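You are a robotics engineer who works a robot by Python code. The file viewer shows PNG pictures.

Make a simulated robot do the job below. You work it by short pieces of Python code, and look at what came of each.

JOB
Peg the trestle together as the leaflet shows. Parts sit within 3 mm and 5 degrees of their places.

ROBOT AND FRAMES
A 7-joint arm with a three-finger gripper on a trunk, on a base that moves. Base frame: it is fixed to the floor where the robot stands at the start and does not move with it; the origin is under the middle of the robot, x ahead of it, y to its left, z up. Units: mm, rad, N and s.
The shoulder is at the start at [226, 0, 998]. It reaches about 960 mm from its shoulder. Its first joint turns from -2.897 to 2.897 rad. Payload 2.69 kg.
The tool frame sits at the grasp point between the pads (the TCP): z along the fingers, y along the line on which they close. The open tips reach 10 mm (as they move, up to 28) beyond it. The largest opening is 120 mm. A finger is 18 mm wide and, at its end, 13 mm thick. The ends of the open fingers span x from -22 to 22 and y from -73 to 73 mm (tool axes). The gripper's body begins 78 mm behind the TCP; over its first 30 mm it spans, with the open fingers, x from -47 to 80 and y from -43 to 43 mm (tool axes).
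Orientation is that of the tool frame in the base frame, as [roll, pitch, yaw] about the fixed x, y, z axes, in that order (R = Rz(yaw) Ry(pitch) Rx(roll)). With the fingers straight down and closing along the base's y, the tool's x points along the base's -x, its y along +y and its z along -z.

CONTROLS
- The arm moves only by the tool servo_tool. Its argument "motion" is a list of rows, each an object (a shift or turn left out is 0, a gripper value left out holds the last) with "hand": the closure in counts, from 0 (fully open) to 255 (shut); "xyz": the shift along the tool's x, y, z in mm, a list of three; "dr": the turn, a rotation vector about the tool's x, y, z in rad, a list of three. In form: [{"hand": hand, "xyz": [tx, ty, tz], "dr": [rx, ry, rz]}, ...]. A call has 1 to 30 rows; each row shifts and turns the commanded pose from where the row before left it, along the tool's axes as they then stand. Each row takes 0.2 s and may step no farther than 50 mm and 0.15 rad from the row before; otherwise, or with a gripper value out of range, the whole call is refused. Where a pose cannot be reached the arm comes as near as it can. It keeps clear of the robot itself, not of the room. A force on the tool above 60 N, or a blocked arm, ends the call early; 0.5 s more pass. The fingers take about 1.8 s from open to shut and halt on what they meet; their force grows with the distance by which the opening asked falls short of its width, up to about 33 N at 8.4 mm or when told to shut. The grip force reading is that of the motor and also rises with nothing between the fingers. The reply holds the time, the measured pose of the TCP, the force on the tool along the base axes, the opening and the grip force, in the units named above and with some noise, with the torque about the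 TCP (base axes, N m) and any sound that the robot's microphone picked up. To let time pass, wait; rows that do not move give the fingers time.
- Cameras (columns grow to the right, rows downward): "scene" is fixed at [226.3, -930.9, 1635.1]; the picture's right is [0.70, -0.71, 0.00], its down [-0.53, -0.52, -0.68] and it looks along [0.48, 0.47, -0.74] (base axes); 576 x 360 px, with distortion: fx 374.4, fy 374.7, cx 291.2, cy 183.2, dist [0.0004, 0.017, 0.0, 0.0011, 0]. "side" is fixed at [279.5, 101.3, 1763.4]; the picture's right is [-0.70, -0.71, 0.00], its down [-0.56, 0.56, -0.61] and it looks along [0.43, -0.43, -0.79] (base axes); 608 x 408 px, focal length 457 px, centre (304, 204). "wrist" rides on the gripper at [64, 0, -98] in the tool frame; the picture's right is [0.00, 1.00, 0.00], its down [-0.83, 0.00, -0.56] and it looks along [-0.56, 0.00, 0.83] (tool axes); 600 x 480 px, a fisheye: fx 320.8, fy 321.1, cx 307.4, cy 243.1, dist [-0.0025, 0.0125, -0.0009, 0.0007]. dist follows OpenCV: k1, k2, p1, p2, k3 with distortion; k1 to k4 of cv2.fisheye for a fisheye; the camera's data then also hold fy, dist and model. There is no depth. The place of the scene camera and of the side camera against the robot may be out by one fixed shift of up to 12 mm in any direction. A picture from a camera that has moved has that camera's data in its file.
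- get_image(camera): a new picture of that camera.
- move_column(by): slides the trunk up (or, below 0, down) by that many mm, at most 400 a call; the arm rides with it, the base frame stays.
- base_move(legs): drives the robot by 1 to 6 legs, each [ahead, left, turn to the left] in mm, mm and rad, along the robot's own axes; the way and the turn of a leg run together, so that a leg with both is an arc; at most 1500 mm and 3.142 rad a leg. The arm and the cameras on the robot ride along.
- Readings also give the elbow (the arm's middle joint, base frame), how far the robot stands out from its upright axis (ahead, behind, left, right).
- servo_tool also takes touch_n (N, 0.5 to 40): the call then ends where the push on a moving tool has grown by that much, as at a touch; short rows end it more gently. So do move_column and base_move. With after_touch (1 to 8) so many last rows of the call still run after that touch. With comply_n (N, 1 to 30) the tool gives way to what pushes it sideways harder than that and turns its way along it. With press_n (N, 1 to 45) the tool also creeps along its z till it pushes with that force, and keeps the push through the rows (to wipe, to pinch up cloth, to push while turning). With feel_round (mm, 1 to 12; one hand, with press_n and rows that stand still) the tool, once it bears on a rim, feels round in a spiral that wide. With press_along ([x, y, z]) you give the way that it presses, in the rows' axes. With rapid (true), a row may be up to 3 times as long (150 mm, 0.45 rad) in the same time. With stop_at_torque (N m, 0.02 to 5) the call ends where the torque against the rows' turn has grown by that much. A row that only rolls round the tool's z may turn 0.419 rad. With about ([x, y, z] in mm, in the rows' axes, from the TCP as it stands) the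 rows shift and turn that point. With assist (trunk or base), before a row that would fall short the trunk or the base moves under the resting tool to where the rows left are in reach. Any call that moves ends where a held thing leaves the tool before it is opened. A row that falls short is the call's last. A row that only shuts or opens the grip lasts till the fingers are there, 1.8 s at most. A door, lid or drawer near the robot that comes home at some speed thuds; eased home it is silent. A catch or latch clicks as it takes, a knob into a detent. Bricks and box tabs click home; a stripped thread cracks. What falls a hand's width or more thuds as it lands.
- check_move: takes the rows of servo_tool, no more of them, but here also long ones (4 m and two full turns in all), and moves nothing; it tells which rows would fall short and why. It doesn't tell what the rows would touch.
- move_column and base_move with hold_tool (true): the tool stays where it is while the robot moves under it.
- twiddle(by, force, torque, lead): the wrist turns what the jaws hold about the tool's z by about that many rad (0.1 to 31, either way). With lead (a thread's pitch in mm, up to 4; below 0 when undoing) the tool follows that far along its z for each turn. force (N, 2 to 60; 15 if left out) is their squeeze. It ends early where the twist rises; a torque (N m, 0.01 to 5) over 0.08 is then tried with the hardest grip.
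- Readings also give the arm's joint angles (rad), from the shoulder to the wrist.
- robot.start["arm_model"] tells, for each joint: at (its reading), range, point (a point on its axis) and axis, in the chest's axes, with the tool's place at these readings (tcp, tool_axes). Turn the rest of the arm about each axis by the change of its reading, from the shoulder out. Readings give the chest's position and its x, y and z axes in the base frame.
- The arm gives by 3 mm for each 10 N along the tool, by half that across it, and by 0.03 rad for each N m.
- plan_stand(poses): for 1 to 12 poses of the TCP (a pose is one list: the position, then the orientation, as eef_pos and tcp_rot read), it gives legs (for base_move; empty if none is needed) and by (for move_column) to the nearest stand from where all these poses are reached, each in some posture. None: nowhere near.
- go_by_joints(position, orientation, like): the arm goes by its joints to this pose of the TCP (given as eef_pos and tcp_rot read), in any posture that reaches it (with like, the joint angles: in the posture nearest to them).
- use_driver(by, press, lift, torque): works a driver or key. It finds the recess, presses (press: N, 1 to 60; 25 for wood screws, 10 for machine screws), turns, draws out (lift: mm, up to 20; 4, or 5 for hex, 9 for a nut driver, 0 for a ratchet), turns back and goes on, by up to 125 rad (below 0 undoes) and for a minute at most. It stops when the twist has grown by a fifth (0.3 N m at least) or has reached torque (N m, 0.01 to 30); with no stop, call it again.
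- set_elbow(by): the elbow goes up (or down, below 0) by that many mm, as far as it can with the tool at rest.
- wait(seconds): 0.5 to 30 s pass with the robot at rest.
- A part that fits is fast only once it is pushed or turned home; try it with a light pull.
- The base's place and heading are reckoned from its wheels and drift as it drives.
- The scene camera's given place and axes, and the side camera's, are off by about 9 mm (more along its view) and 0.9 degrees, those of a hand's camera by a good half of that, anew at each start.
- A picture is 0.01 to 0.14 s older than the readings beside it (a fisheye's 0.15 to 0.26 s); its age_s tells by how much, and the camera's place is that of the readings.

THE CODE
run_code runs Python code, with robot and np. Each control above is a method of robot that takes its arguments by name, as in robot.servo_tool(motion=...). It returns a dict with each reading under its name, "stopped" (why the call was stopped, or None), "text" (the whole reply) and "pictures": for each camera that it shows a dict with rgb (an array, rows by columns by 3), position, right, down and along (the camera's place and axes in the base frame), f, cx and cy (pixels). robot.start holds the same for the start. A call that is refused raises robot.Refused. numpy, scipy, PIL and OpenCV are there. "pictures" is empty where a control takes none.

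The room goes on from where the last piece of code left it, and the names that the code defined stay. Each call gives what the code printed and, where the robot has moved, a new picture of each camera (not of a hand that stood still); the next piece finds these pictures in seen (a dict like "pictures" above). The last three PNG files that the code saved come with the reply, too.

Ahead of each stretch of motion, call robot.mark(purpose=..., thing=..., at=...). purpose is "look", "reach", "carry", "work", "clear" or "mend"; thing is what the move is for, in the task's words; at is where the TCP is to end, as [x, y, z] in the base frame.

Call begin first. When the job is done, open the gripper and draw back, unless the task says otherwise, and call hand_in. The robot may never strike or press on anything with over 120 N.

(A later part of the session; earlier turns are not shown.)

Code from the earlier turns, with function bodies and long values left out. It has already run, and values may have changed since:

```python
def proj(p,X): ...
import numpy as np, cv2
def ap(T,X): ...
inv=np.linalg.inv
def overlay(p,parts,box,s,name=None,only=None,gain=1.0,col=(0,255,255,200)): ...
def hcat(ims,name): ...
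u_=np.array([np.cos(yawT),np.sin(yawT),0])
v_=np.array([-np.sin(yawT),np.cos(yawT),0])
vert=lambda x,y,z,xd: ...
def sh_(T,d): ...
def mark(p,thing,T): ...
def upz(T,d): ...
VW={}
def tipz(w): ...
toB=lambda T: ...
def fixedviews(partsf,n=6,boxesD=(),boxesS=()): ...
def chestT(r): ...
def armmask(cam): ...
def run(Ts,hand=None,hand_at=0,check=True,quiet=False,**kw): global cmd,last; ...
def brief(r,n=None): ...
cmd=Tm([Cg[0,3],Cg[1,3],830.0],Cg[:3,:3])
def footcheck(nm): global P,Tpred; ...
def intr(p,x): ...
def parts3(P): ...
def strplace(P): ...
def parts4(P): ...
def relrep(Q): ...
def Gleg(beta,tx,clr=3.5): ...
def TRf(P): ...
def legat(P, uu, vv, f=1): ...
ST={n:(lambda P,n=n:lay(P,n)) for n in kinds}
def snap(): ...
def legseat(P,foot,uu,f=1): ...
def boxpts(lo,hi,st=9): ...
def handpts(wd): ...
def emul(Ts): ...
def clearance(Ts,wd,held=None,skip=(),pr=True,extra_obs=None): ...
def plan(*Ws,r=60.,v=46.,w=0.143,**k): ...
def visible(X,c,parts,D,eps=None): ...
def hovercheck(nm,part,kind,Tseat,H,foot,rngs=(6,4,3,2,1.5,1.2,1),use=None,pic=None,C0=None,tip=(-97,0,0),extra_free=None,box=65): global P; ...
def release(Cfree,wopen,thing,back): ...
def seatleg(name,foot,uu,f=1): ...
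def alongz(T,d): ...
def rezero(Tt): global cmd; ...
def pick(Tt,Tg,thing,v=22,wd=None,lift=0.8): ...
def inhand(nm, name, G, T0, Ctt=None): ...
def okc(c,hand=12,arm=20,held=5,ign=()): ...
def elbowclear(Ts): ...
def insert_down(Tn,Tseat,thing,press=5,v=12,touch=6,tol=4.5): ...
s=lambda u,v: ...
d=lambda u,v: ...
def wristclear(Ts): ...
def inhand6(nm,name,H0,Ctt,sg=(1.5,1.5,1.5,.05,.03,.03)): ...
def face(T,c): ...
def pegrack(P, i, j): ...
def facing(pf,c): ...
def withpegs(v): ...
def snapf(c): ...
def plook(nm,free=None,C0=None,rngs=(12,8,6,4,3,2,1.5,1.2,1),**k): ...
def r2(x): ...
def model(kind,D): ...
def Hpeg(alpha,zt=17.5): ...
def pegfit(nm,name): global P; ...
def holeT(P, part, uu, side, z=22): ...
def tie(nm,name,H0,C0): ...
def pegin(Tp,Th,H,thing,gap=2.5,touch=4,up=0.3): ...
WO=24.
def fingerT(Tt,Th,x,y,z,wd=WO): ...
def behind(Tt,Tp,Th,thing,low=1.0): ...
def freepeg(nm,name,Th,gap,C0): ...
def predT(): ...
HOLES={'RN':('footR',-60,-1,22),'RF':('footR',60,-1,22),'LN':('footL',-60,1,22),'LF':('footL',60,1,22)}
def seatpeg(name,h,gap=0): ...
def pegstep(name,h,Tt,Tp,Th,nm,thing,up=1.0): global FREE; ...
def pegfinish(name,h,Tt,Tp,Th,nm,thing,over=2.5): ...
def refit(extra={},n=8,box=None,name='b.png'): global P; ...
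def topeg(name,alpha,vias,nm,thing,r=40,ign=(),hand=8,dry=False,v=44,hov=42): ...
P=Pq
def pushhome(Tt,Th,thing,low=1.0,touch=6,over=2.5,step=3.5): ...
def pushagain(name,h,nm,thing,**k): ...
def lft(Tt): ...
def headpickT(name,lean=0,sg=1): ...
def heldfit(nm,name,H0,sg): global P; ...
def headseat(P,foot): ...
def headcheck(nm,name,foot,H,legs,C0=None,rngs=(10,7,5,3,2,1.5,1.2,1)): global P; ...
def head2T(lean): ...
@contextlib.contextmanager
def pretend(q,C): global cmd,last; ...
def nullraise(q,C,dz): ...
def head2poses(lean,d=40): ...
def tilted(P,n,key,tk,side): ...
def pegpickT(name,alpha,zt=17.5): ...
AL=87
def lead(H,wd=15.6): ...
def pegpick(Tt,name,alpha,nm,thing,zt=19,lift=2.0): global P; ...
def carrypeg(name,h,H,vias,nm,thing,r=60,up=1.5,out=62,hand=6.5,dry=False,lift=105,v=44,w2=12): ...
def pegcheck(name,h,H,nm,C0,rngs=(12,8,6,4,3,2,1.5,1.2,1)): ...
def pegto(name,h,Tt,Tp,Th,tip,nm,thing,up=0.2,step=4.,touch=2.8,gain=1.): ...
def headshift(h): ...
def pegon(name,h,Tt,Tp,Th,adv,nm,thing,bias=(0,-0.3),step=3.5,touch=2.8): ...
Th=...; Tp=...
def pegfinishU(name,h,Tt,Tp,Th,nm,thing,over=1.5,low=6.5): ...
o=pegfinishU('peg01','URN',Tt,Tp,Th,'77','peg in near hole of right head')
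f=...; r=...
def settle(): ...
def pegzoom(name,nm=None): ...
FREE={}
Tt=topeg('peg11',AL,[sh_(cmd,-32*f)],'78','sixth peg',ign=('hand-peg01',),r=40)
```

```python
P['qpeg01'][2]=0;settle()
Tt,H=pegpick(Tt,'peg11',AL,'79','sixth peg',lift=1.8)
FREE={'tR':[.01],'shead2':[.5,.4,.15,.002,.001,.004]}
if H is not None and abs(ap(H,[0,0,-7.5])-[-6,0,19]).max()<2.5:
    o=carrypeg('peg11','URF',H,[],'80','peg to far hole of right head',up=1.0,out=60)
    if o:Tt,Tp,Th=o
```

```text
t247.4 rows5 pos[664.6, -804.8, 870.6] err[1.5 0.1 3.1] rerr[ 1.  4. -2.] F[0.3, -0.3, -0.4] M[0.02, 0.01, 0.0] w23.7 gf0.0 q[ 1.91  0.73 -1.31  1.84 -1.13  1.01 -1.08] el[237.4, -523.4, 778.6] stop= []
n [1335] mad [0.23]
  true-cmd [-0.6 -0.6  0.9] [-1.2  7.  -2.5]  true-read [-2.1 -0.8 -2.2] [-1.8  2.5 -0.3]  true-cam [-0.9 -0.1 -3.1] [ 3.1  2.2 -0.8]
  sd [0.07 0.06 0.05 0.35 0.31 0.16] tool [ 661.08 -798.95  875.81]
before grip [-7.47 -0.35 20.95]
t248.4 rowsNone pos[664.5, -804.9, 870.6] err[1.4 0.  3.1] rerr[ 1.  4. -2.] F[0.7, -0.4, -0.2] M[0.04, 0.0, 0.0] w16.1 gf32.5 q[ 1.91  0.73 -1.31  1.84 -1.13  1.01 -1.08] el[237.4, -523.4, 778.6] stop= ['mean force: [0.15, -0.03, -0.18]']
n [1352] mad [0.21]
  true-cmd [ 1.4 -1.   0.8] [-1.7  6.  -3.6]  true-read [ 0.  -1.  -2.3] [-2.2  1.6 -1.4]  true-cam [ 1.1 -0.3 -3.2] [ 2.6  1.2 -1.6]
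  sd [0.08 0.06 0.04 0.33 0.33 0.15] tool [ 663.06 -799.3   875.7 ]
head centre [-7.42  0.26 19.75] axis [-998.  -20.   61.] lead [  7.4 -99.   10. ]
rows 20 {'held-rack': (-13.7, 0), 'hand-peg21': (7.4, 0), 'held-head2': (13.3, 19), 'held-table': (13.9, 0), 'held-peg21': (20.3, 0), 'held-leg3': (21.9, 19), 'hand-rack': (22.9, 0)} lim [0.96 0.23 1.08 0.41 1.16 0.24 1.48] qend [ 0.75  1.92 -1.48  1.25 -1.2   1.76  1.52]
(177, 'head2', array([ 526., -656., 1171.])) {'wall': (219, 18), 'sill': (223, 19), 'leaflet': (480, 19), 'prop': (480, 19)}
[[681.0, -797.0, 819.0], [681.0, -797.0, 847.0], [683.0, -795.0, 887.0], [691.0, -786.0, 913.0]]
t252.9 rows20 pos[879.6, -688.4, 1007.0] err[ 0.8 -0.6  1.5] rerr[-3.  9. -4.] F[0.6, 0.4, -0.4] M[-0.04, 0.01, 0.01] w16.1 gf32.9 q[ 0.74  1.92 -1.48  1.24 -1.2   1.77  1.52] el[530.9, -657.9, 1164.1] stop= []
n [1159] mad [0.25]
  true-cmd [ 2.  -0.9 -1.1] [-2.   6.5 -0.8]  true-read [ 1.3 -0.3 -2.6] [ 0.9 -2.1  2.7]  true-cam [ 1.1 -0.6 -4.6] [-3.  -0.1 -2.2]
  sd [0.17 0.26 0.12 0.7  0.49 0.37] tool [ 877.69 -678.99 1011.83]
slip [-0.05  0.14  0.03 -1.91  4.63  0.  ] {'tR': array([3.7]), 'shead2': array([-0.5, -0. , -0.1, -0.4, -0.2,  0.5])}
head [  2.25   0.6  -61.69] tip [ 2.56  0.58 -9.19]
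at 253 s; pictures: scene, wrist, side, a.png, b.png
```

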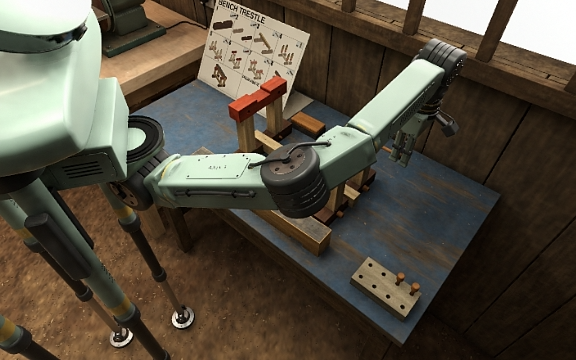

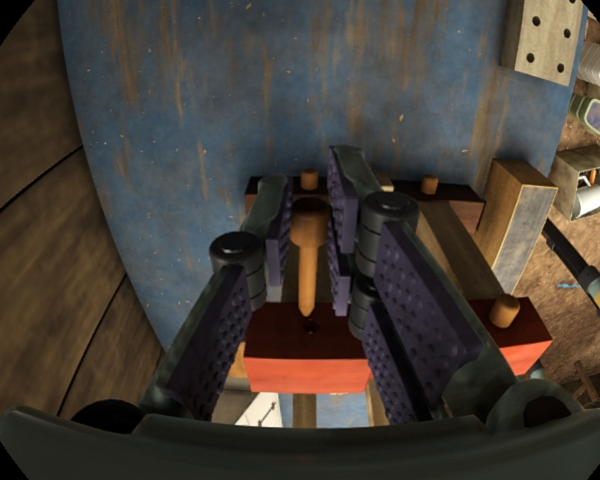

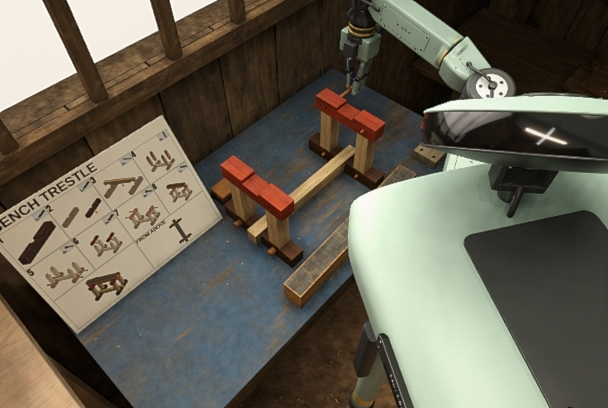

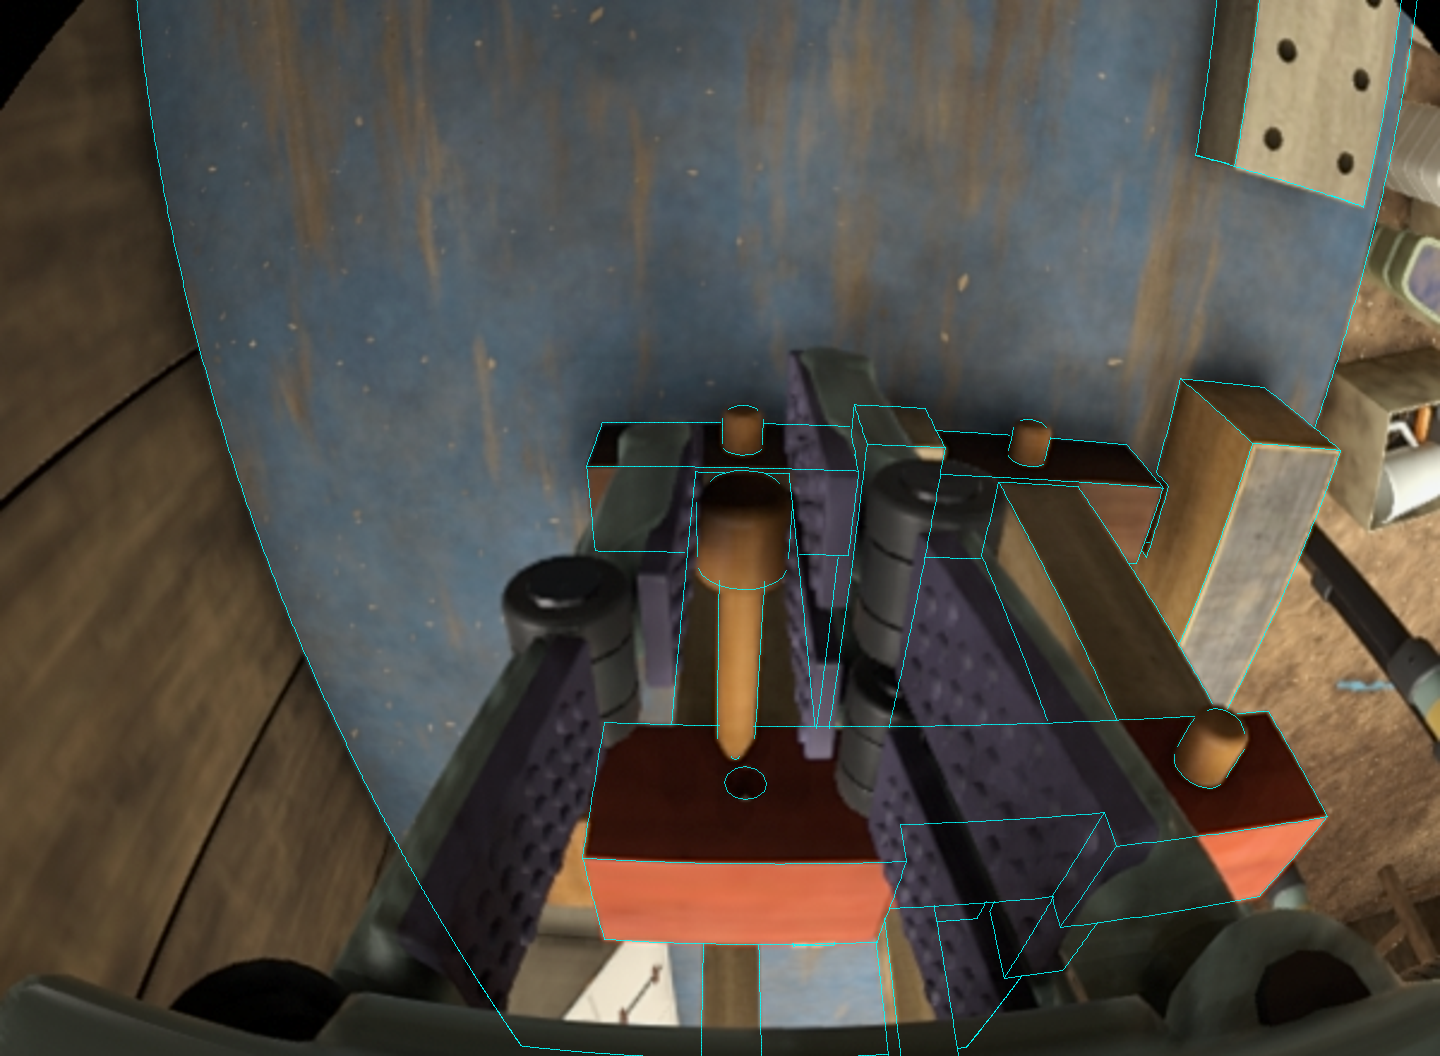

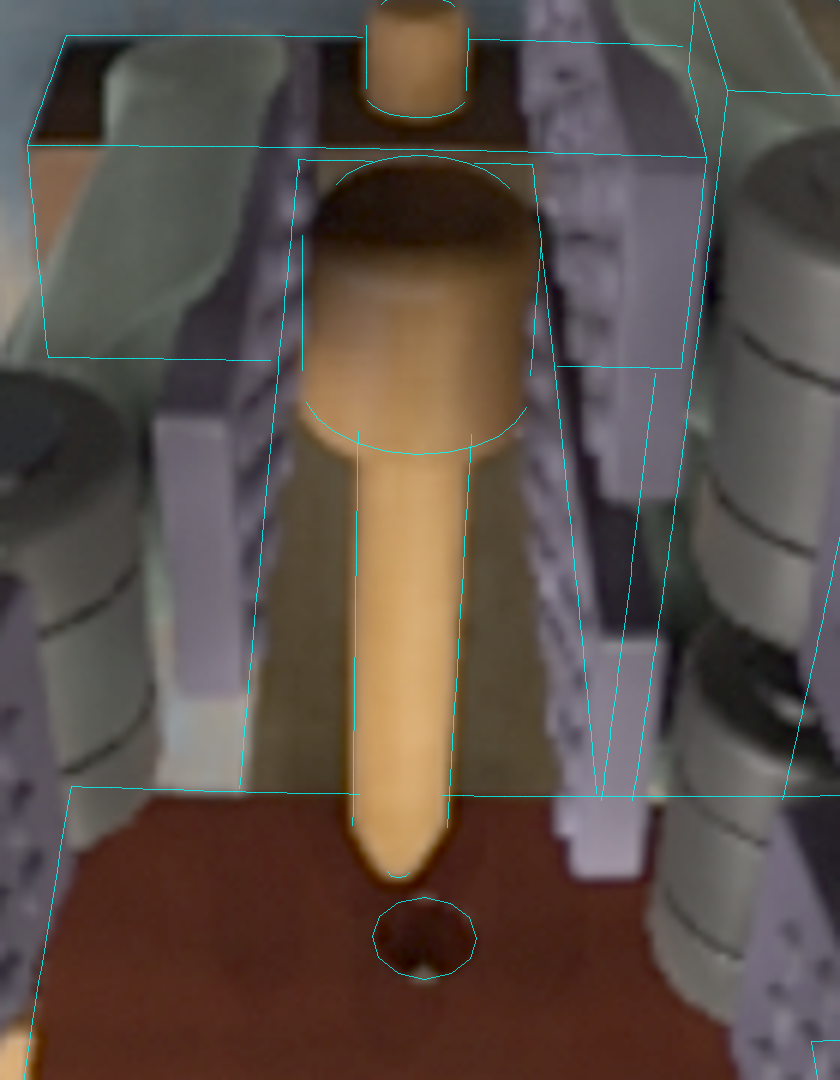

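```python
def slidein(name,h,Tt,Tp,Th,nm,thing,first=True,up=0.2,stops=(23,99),lim=3.):
    if first:
        Tt,Tp,Th,r=pegto(name,h,Tt,Tp,Th,4,nm+'0',thing,up=up);print('head shift',round(headshift(h),1))
        if r['stopped'] or headshift(h)>lim:return Tt,Tp,Th,False
    for i,tip in enumerate(stops):
        z0=(inv(Th)@Tp)[2,3];adv=min(tip-52.5-z0,-z0-lead(inv(Tt)@Tp)[0]-2)
        Tt,Tp,Th,r=pegon(name,h,Tt,Tp,Th,adv,nm+str(i+1),thing,bias=(0.,0.35),step=4)
        if r['stopped'] or headshift(h)>lim:return Tt,Tp,Th,False
    return Tt,Tp,Th,True
Tt,Tp,Th,ok=slidein('peg11','URF',Tt,Tp,Th,'81','peg into far hole of right head');print(ok)
```

```text
t254.0 rows4 pos[877.6, -675.2, 1007.8] err[ 1.5 -0.5  1.6] rerr[-2.  5. -2.] F[-1.0, -0.6, 0.7] M[0.01, 0.02, 0.02] w16.1 gf33.3 q[ 0.75  1.92 -1.48  1.28 -1.19  1.76  1.56] el[530.1, -660.6, 1163.0] stop= []
n [1130] mad [0.22]
  true-cmd [ 1.7 -3.6 -1.7] [ 0.   4.5 -0.4]  true-read [ 0.1 -3.1 -3.3] [ 1.7 -0.2  1.3]  true-cam [ 2.2 -3.6 -3.3] [ 1.4 -2.3 -4.8]
  sd [0.18 0.25 0.13 0.69 0.54 0.37] tool [ 874.38 -668.57 1011.9 ]
slip [ 0.05  0.07  0.09 -1.06 -1.43  0.  ] {'tR': array([1.9]), 'shead2': array([-0.5, -0. , -0.2, -1.4, -0.3, -1.1])}
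head [ -0.42   0.28 -50.6 ] tip [-0.29  0.25  1.9 ]
head shift 0.3
lateral fix [0.29 0.1 ]
t255.8 rows7 pos[878.1, -653.9, 1007.6] err[ 2.1 -0.3  1.5] rerr[-2.  9.  2.] F[0.4, -0.3, -1.1] M[-0.07, 0.0, 0.04] w16.1 gf33.2 q[ 0.76  1.93 -1.47  1.34 -1.18  1.75  1.61] el[529.2, -661.5, 1168.6] stop= []
n [1262] mad [0.24]
  true-cmd [ 2.2 -2.9 -1.7] [-0.8  6.4 -0.2]  true-read [ 0.1 -2.6 -3.2] [ 1.1 -2.4 -1.7]  true-cam [-0.3 -2.4 -3.3] [ 1.3  0.4 -4.5]
  sd [0.18 0.2  0.11 0.54 0.55 0.33] tool [ 874.51 -646.82 1011.84]
slip [-0.06  0.05  0.08 -0.23  2.4   0.  ] {'tR': array([5.]), 'shead2': array([ 0.1,  0.1, -0.4, -3.1, -0.5,  5.5])}
head [ -0.6    0.51 -29.88] tip [-0.01  0.28 22.62]
head shift 1.4
lateral fix [0.14 0.02]
t257.5 rows6 pos[877.5, -634.4, 1006.9] err[ 2.  -1.5  0.8] rerr[-2.  9.  2.] F[0.3, 0.3, -0.9] M[-0.04, 0.0, -0.02] w16.1 gf32.8 q[ 0.76  1.94 -1.46  1.4  -1.16  1.74  1.67] el[526.4, -659.2, 1171.2] stop= []
n [1397] mad [0.26]
  true-cmd [ 2.1 -2.2 -1.7] [-1.   6.8 -0. ]  true-read [ 0.1 -0.7 -2.5] [ 0.9 -1.9 -1.5]  true-cam [ 1.1 -1.9 -5. ] [ 1.2 -1.5 -4.6]
  sd [0.18 0.19 0.11 0.51 0.56 0.34] tool [ 873.63 -625.39 1011.82]
slip [-0.09 -0.02  0.06 -0.02  4.44  0.  ] {'tR': array([5.3]), 'shead2': array([ 0.1,  0.1, -0.4, -5.5,  0.7, 12.1])}
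head [-0.83  0.31 -8.93] tip [ 0.33 -0.05 43.56]
head shift 1.9
True
at 257 s; pictures: scene, wrist, side, a.png, b.png
```

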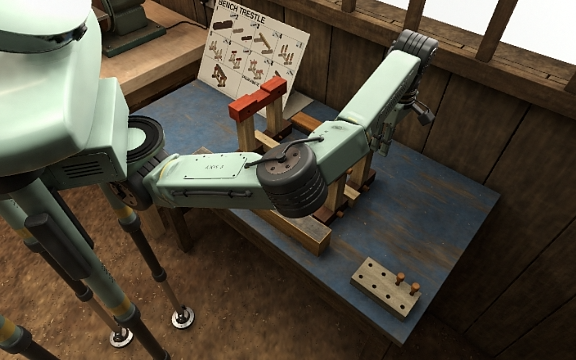

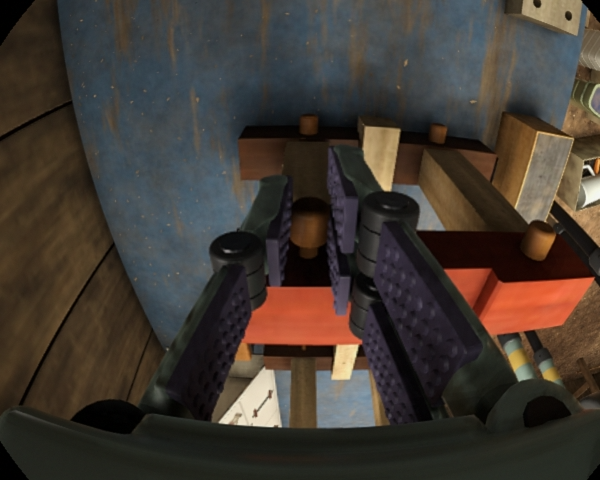

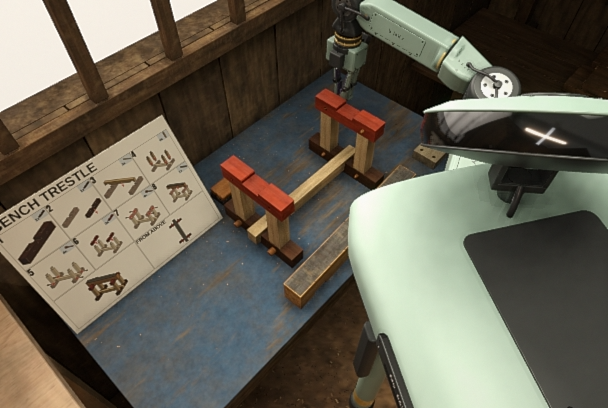

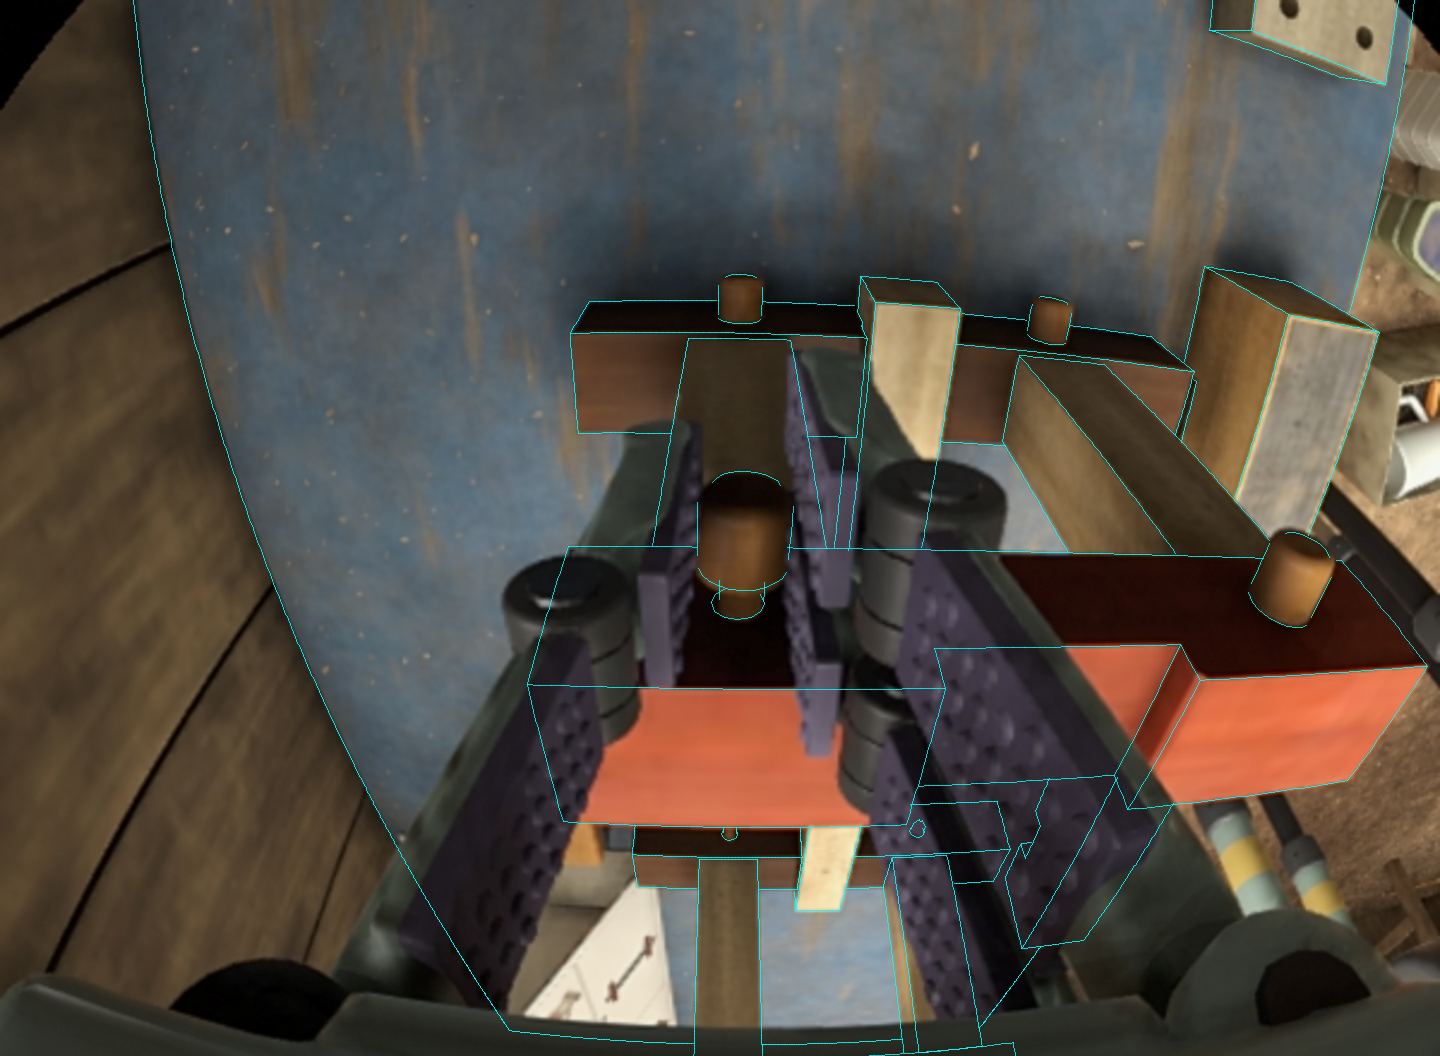

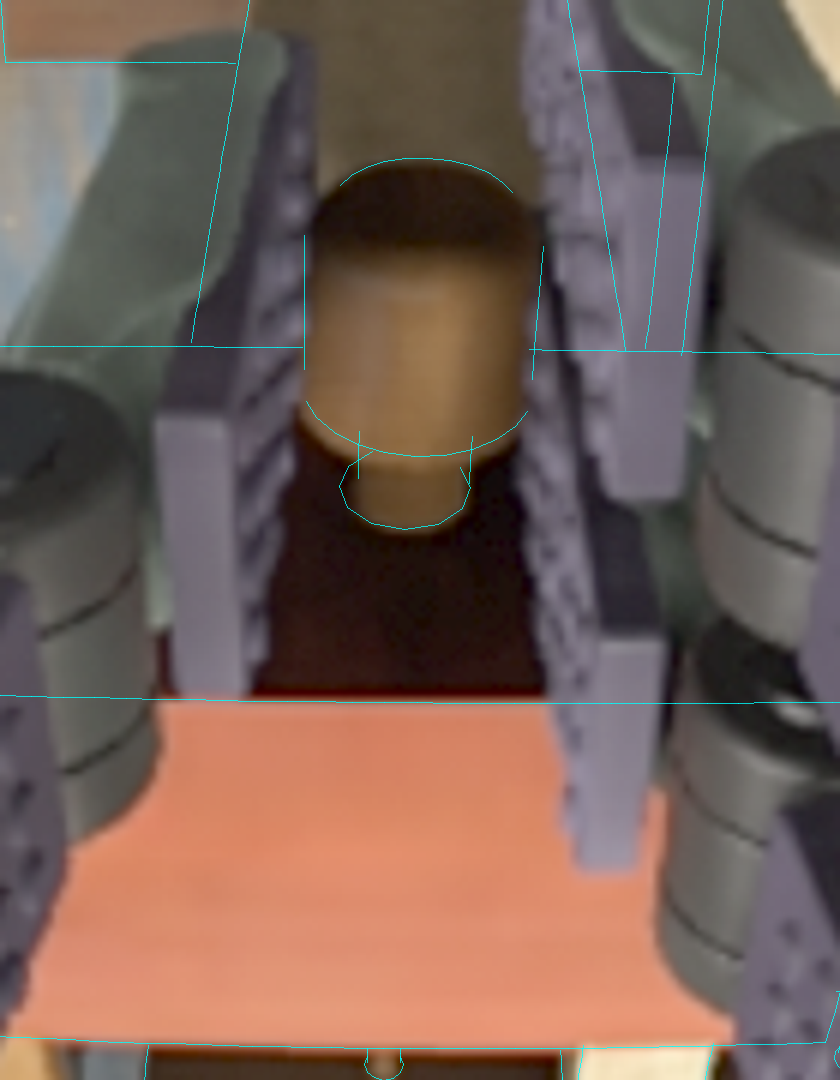

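```python
o=pegfinishU('peg11','URF',Tt,Tp,Th,'82','peg in far hole of right head')
if o:Tt,f,r=o
```

```text
t258.0 rowsNone pos[878.1, -632.8, 1008.0] err[2.6 0.1 1.9] rerr[-3.  7. -2.] F[0.3, -0.8, -0.3] M[0.05, -0.03, 0.0] w24.0 gf0.1 q[ 0.76  1.94 -1.46  1.4  -1.16  1.74  1.67] el[522.8, -659.7, 1168.0] stop= ['mean force: [-0.03, -0.53, -0.09]']
t259.4 rows5 pos[897.7, -660.6, 1009.0] err[ 2.6 -1.7  2.2] rerr[-3.  8.  0.] F[-1.0, 1.3, 0.0] M[0.0, 0.02, 0.03] w24.0 gf0.1 q[ 0.69  1.93 -1.49  1.24 -1.19  1.76  1.57] el[551.7, -651.2, 1165.6] stop= []
n [1183] mad [0.24]
  true-cmd [ 0.5 -2.  -0.8] [ 0.4  7.1 -0. ]  true-read [-2.1 -0.4 -2.9] [ 3.3 -0.6 -0.5]  true-cam [-0.2 -1.1 -1.9] [ 1.9 -1.6 -3.6]
  sd [0.21 0.22 0.13 0.56 0.6  0.35] tool [ 892.01 -650.95 1013.48]
peg [-0.36  0.25 -8.14] corner [ -0.64   5.2  -27.23] head shift 1.0
t261.4 rows7 pos[897.4, -647.1, 1006.9] err[ 2.  -1.9  1.5] rerr[-6.  8. -1.] F[-0.7, -0.8, 0.9] M[-0.02, 0.0, 0.04] w24.3 gf0.6 q[ 0.7   1.93 -1.48  1.29 -1.18  1.75  1.61] el[547.4, -655.3, 1168.9] stop= []
cmd beyond home 1.5
n [1252] mad [0.24]
  true-cmd [ 2.  -2.  -1.5] [-0.6  4.6  0.1]  true-read [-0.  -0.2 -3. ] [ 5.3 -2.9  0.7]  true-cam [ 0.7 -1.6 -3.6] [ 2.1 -1.9 -2. ]
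  sd [0.18 0.2  0.11 0.51 0.53 0.33] tool [ 893.61 -637.28 1011.32]
corner [  1.55   8.12 -16.45] head shift 3.9
at 261 s; pictures: scene, wrist, side, a.png, b.png
```

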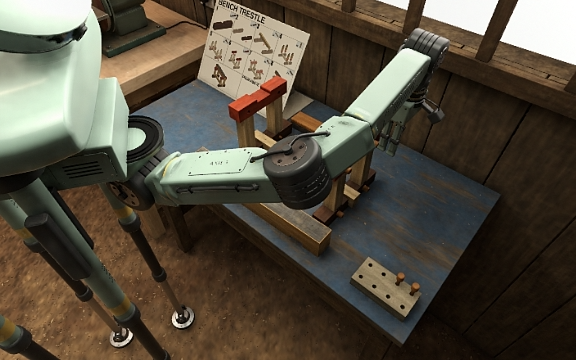

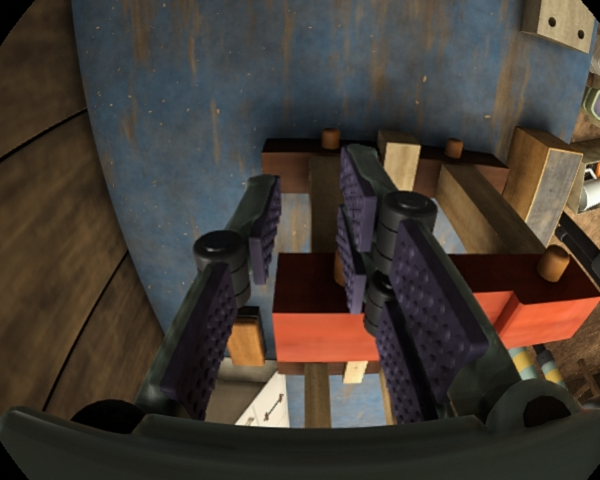

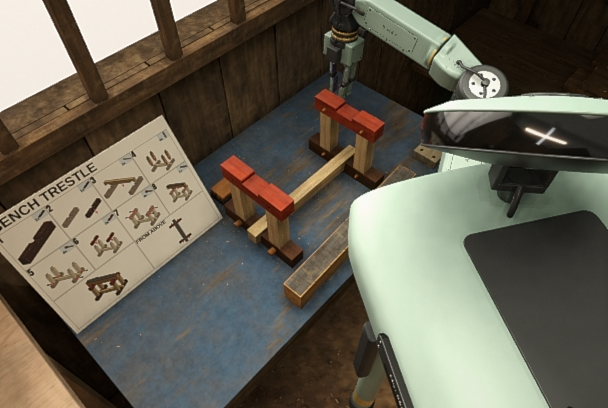

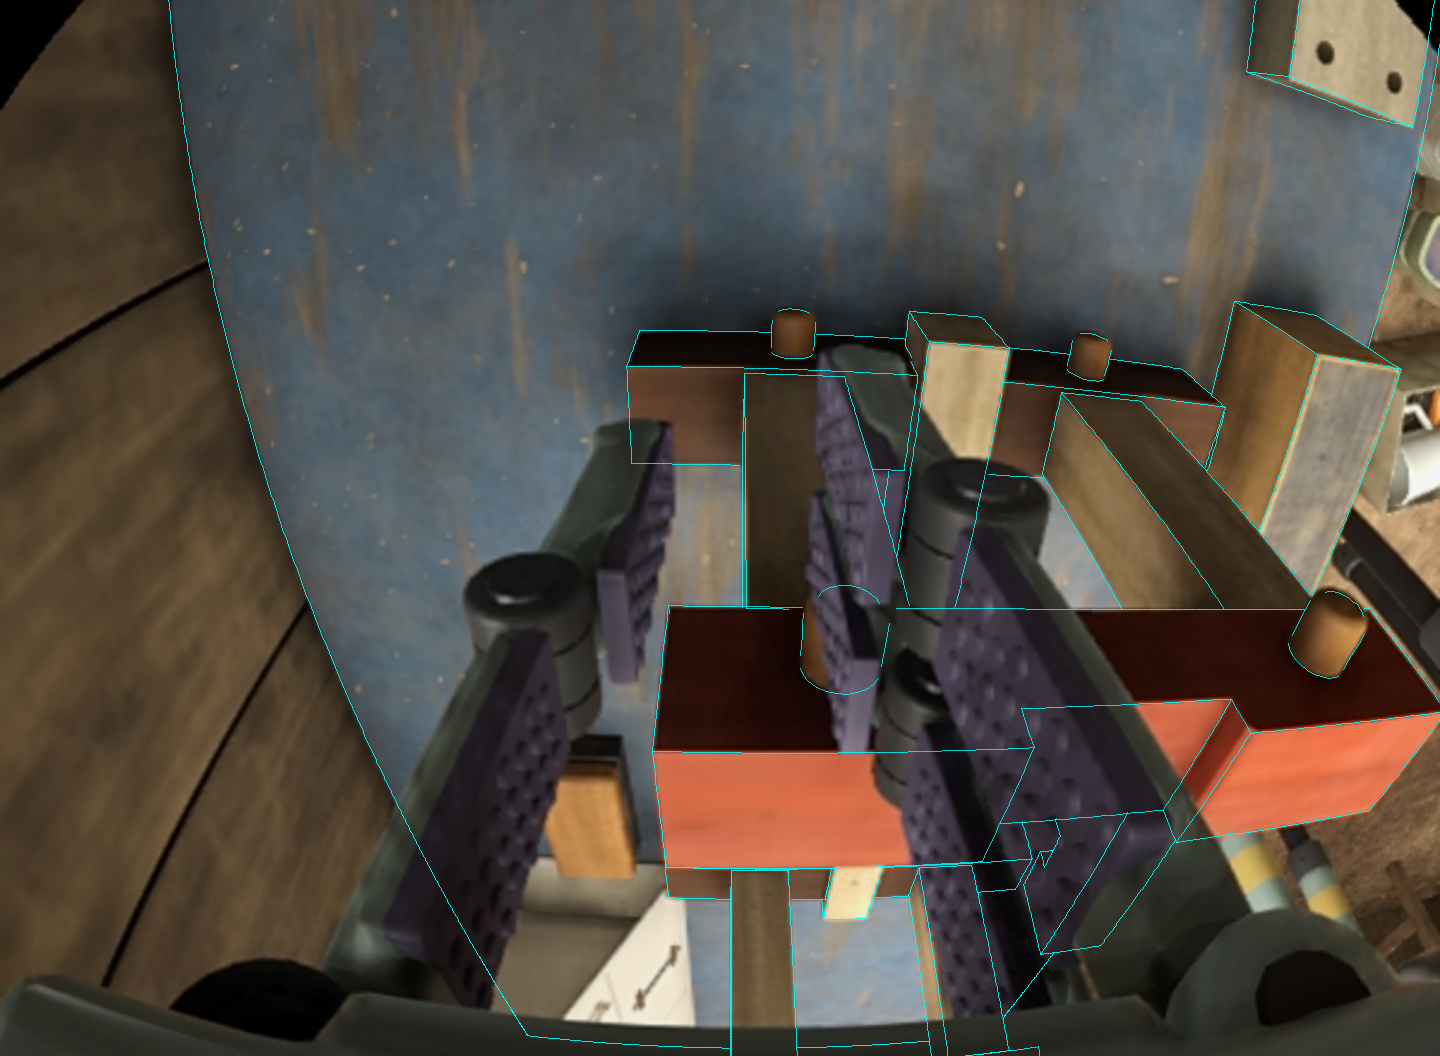

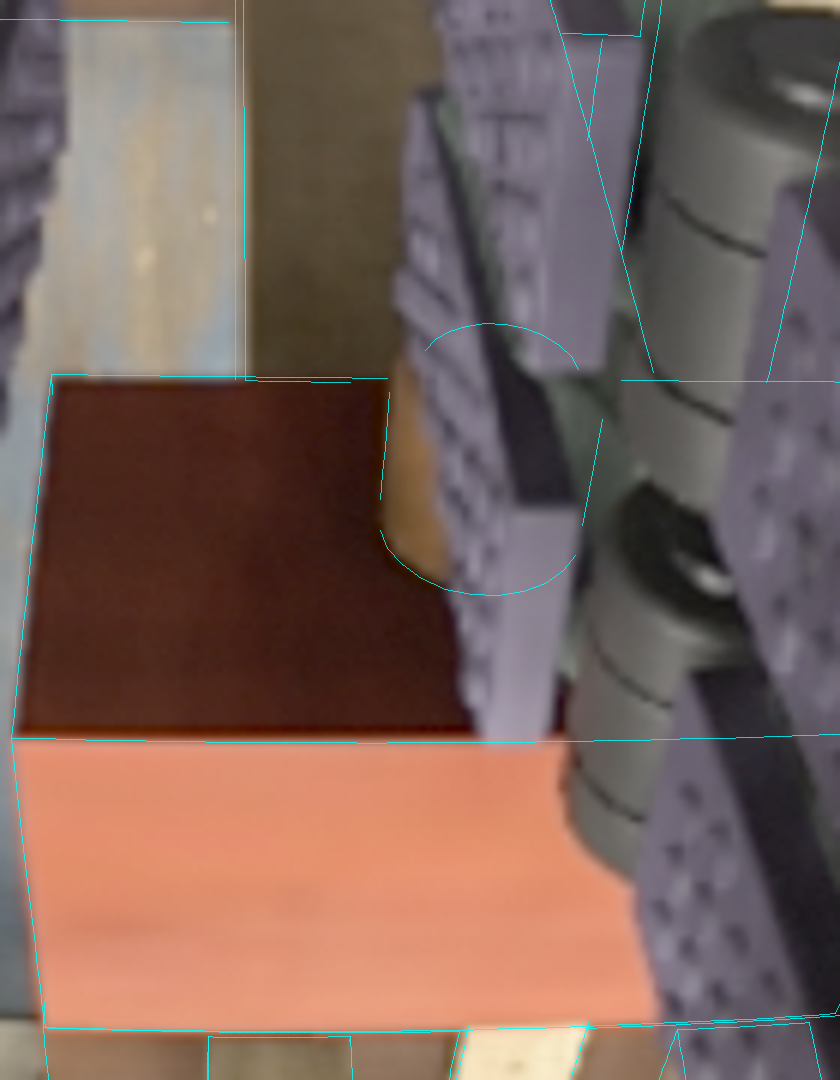

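```python
def topeg(name,alpha,vias,nm,thing,r=40,ign=(),hand=8,dry=False,v=44,hov=42,f=None):
    global cmd
    Tg=pegpickT(name,alpha,19);Wh=toB(upz(alongz(Tg,-hov),3));W2=toB(upz(alongz(Tg,-hov-13),35))
    pre=[sh_(cmd,-2*f),sh_(cmd,-5.5*f)];c0=cmd;cmd=pre[-1]
    Ts=pre+plan(*[x(W2) if callable(x) else x for x in vias],W2,Wh,r=r,v=v);cmd=c0
    c=clearance(Ts,24,skip=('pegs',));print(elbowclear(Ts),wristclear(Ts))
    if not okc(c,hand=hand,ign=ign) or dry:return None
    mark('reach',thing,Wh);run(Ts)
    plook(nm,free=dict(FREE));return pegfit(nm,name)
settle();FREE={}
Tt=topeg('peg21',AL,[sh_(cmd,-36*f)],'83','seventh peg',ign=('hand-peg11',),r=40,f=f)
if Tt is not None:
    refit({'shead1':[1,1,.3,.003,.003,.01],'shead2':[1,1,.3,.003,.003,.01],'qpeg11':[.01,.01,3,0,0,0]});pegzoom('peg11','83')
```

```text
rows 20 {'hand-peg11': (-3.1, 0), 'hand-head2': (11.4, 0), 'hand-leg3': (18.0, 0), 'hand-rack': (21.3, 19), 'hand-peg21': (21.4, 15)} lim [0.91 0.24 1.09 0.4  1.08 0.25 1.38] qend [ 1.9   0.83 -1.29  1.71 -0.97  1.06 -1.2 ]
(165, 'head2', array([ 539., -651., 1171.])) {'wall': (200, 0), 'sill': (204, 0), 'leaflet': (438, 0), 'prop': (437, 0)}
t265.8 rows20 pos[625.1, -843.1, 874.5] err[ 1.1 -1.   2.6] rerr[-0.  2. -6.] F[-0.1, -0.3, -0.1] M[-0.01, 0.02, -0.01] w23.9 gf0.0 q[ 1.9   0.82 -1.26  1.72 -1.    1.07 -1.17] el[222.4, -538.1, 797.9] stop= []
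n [1306] mad [0.22]
  true-cmd [ 0.2 -0.6  1.9] [-3.   3.5 -7.1]  true-read [-0.9  0.4 -0.7] [-2.7  1.1 -0.7]  true-cam [ 0.7 -0.6 -0.8] [ 0.5  1.5 -1.2]
  sd [0.08 0.07 0.08 0.37 0.37 0.2 ] tool [ 623.27 -836.65  881.25]
peg offset [-0.38 -0.28  0.02  0.27  4.78  0.  ]
{'footR1': array([ 811.91, -584.19,    2.1 ]), 'footL1': array([ 799.32, -265.16,    2.34]), 'str2': array([ 805.84, -424.68,   92.14]), 'shead1': array([-0.28, -0.44,  0.26, -0.  , -0.  ,  0.  ]), 'shead2': array([-0.37,  0.3 ,  0.21, -0.  , -0.  ,  0.  ]), 'qpeg11': array([-0.  ,  0.3 , -0.28,  0.  ,  0.  ,  0.  ])}
at 266 s; pictures: scene, wrist, side, a.png, b.png, c.png
```

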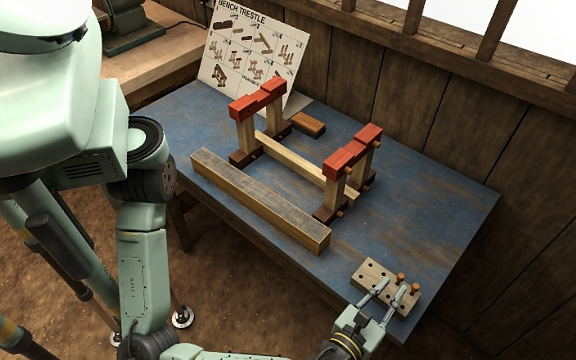

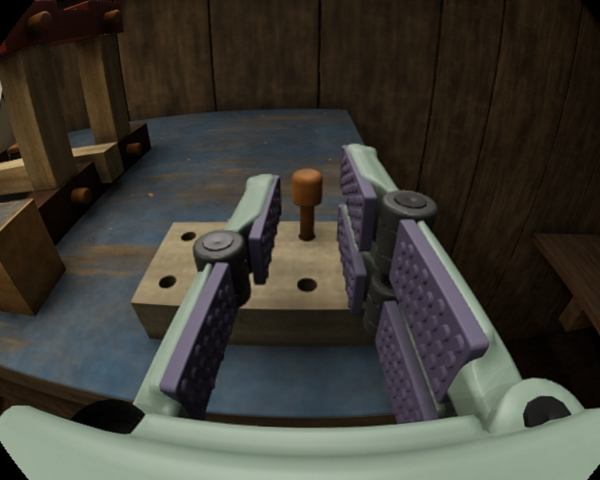

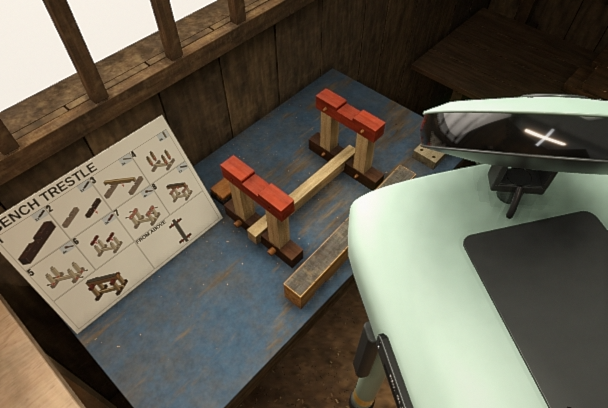

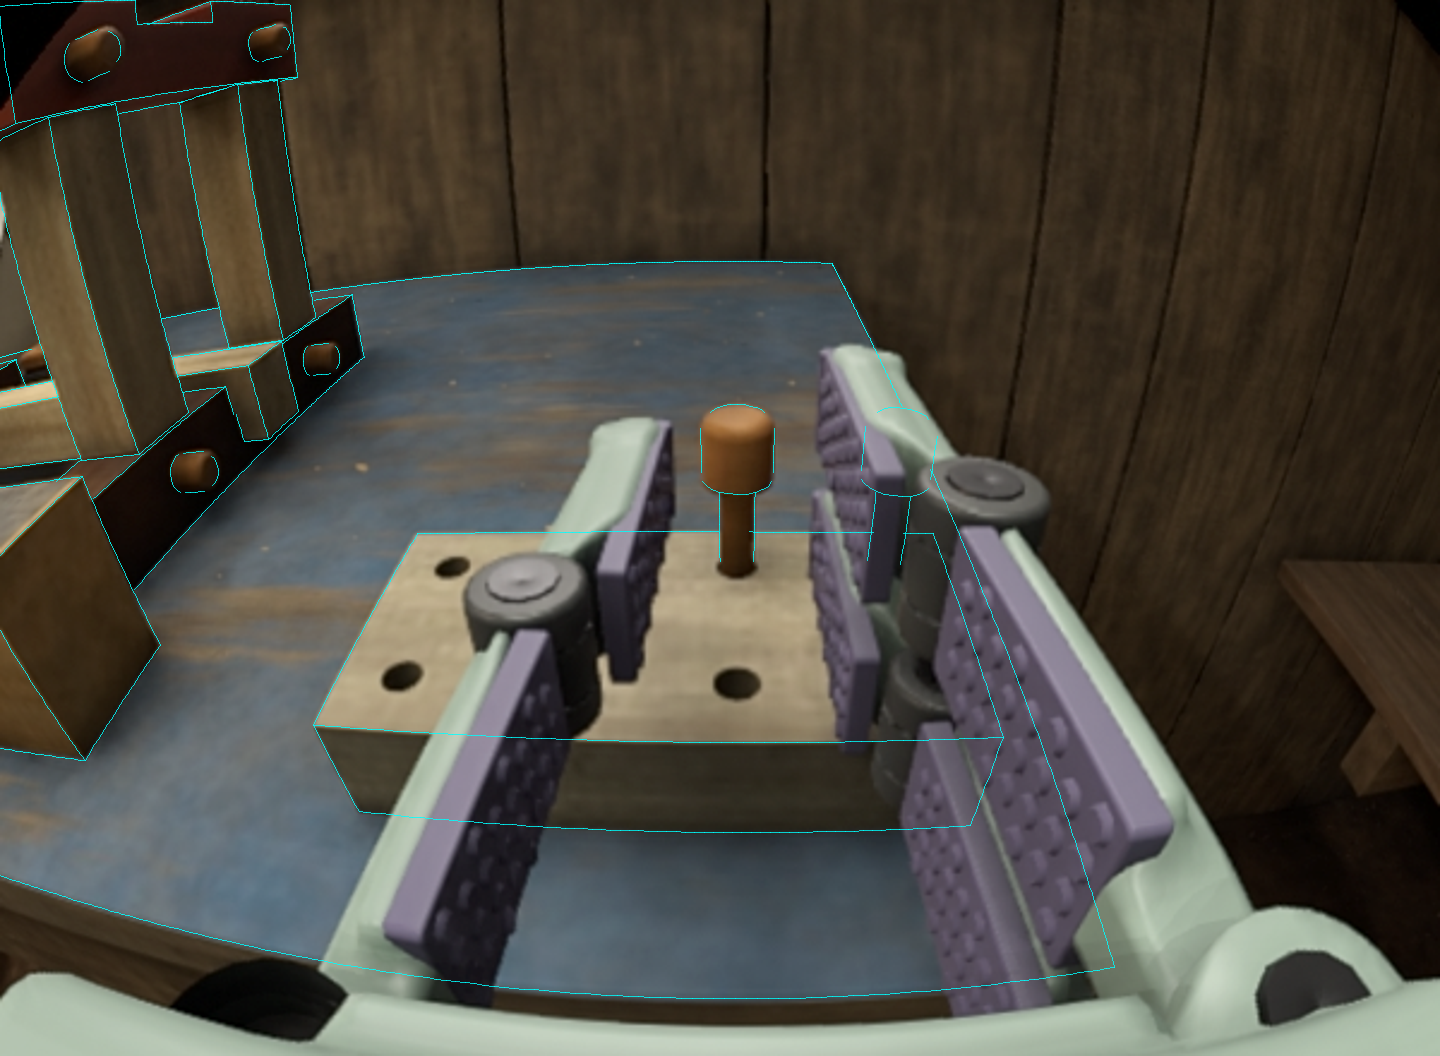

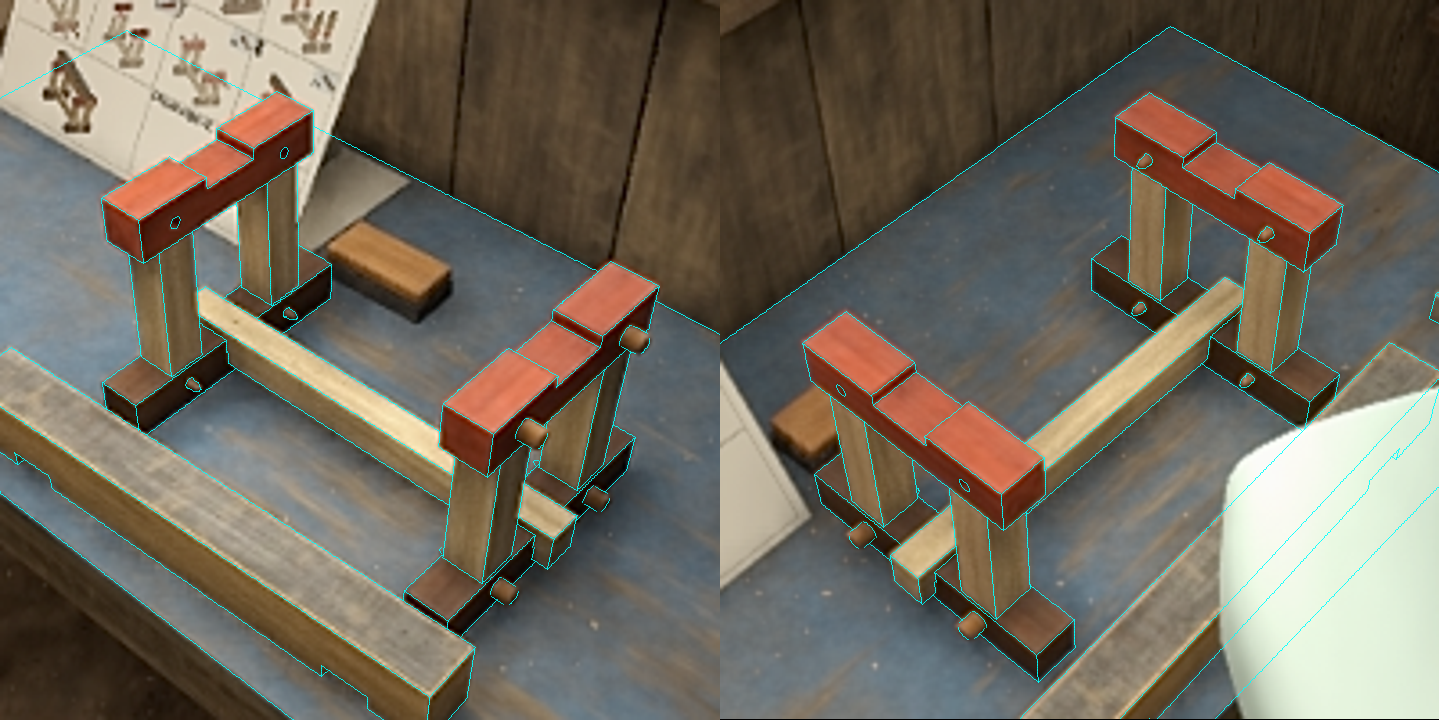

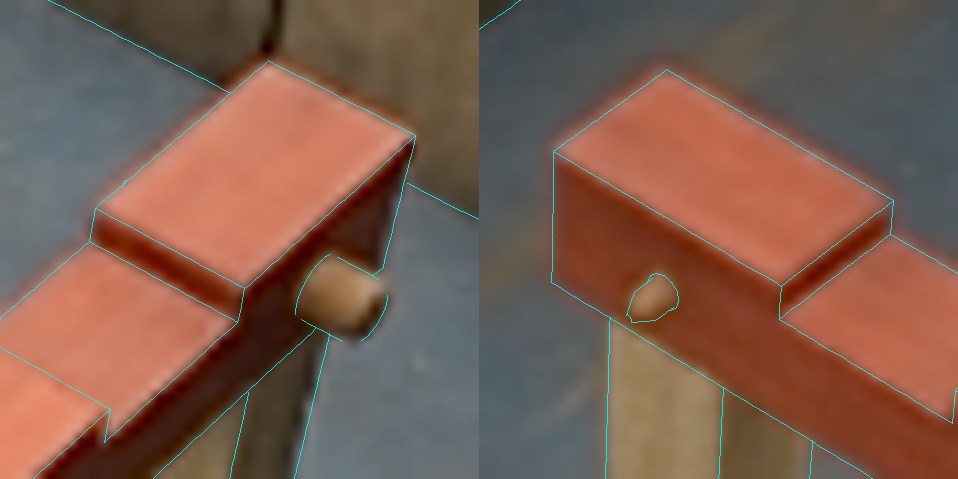

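```python
P['qpeg11'][2]=0;settle()
Tt,H=pegpick(Tt,'peg21',AL,'84','seventh peg',lift=1.5)
FREE={'tLf':[.01],'shead1':[.5,.4,.15,.002,.001,.004]}
viasUF=[vert(650,-650,1045,u_),vert(700,-430,1088,u_+v_),vert(800,-190,1085,v_)]
if H is not None:carrypeg('peg21','ULF',H,viasUF,'85','',up=0,out=60,dry=True,r=70,w2=25)
```

```text
t267.8 rows5 pos[666.8, -841.2, 868.0] err[ 1.3 -0.6  1.7] rerr[ 0.  5. -7.] F[-0.2, -0.3, -0.3] M[0.01, -0.01, -0.01] w23.9 gf0.0 q[ 1.82  0.81 -1.28  1.71 -1.04  0.99 -1.16] el[238.7, -553.2, 795.3] stop= []
n [1169] mad [0.19]
  true-cmd [-2.4 -1.4  0.8] [-1.   8.  -7.1]  true-read [-3.7 -0.9 -0.9] [-1.4  2.6  0.1]  true-cam [-1.2 -1.2 -1.5] [ 1.8  2.7 -1.5]
  sd [0.07 0.06 0.06 0.38 0.33 0.21] tool [ 662.15 -835.43  874.52]
before grip [-6.09 -0.69 21.67]
t268.8 rowsNone pos[666.7, -841.3, 867.9] err[ 1.2 -0.7  1.6] rerr[ 1.  5. -6.] F[-0.2, 0.2, 0.4] M[0.0, 0.02, 0.0] w16.5 gf32.9 q[ 1.82  0.81 -1.28  1.71 -1.04  0.99 -1.16] el[238.7, -553.2, 795.3] stop= ['mean force: [0.08, -0.2, -0.03]']
n [1185] mad [0.18]
  true-cmd [ 0.3 -1.   0.2] [-1.3  7.6 -7. ]  true-read [-0.9 -0.4 -1.4] [-1.8  2.1 -0.7]  true-cam [ 1.6 -0.8 -2.1] [ 1.3  2.1 -1.1]
  sd [0.08 0.06 0.06 0.37 0.33 0.22] tool [ 664.89 -835.02  873.88]
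head centre [-5.61  0.27 19.21] axis [-998.  -12.   63.] lead [  9.3 -99.   10.5]
rows 28 {'held-rack': (-14.8, 0), 'hand-peg31': (7.6, 0), 'held-head1': (13.3, 27), 'held-table': (15.0, 0), 'held-peg31': (20.6, 0), 'held-leg2': (21.2, 27), 'hand-rack': (22.2, 0)} lim [1.03 0.17 1.21 0.46 1.66 0.17 1.86] qend [-0.03  1.94 -1.36  1.69 -1.2   1.78 -0.39]
(112, 'head2', array([ 708., -477., 1178.])) {'wall': (206, 26), 'sill': (205, 27), 'leaflet': (208, 27), 'prop': (207, 27)}
[[684.0, -833.0, 820.0], [684.0, -833.0, 851.0], [681.0, -827.0, 893.0], [670.0, -811.0, 917.0]]
at 269 s; pictures: scene, wrist, side, a.png
```

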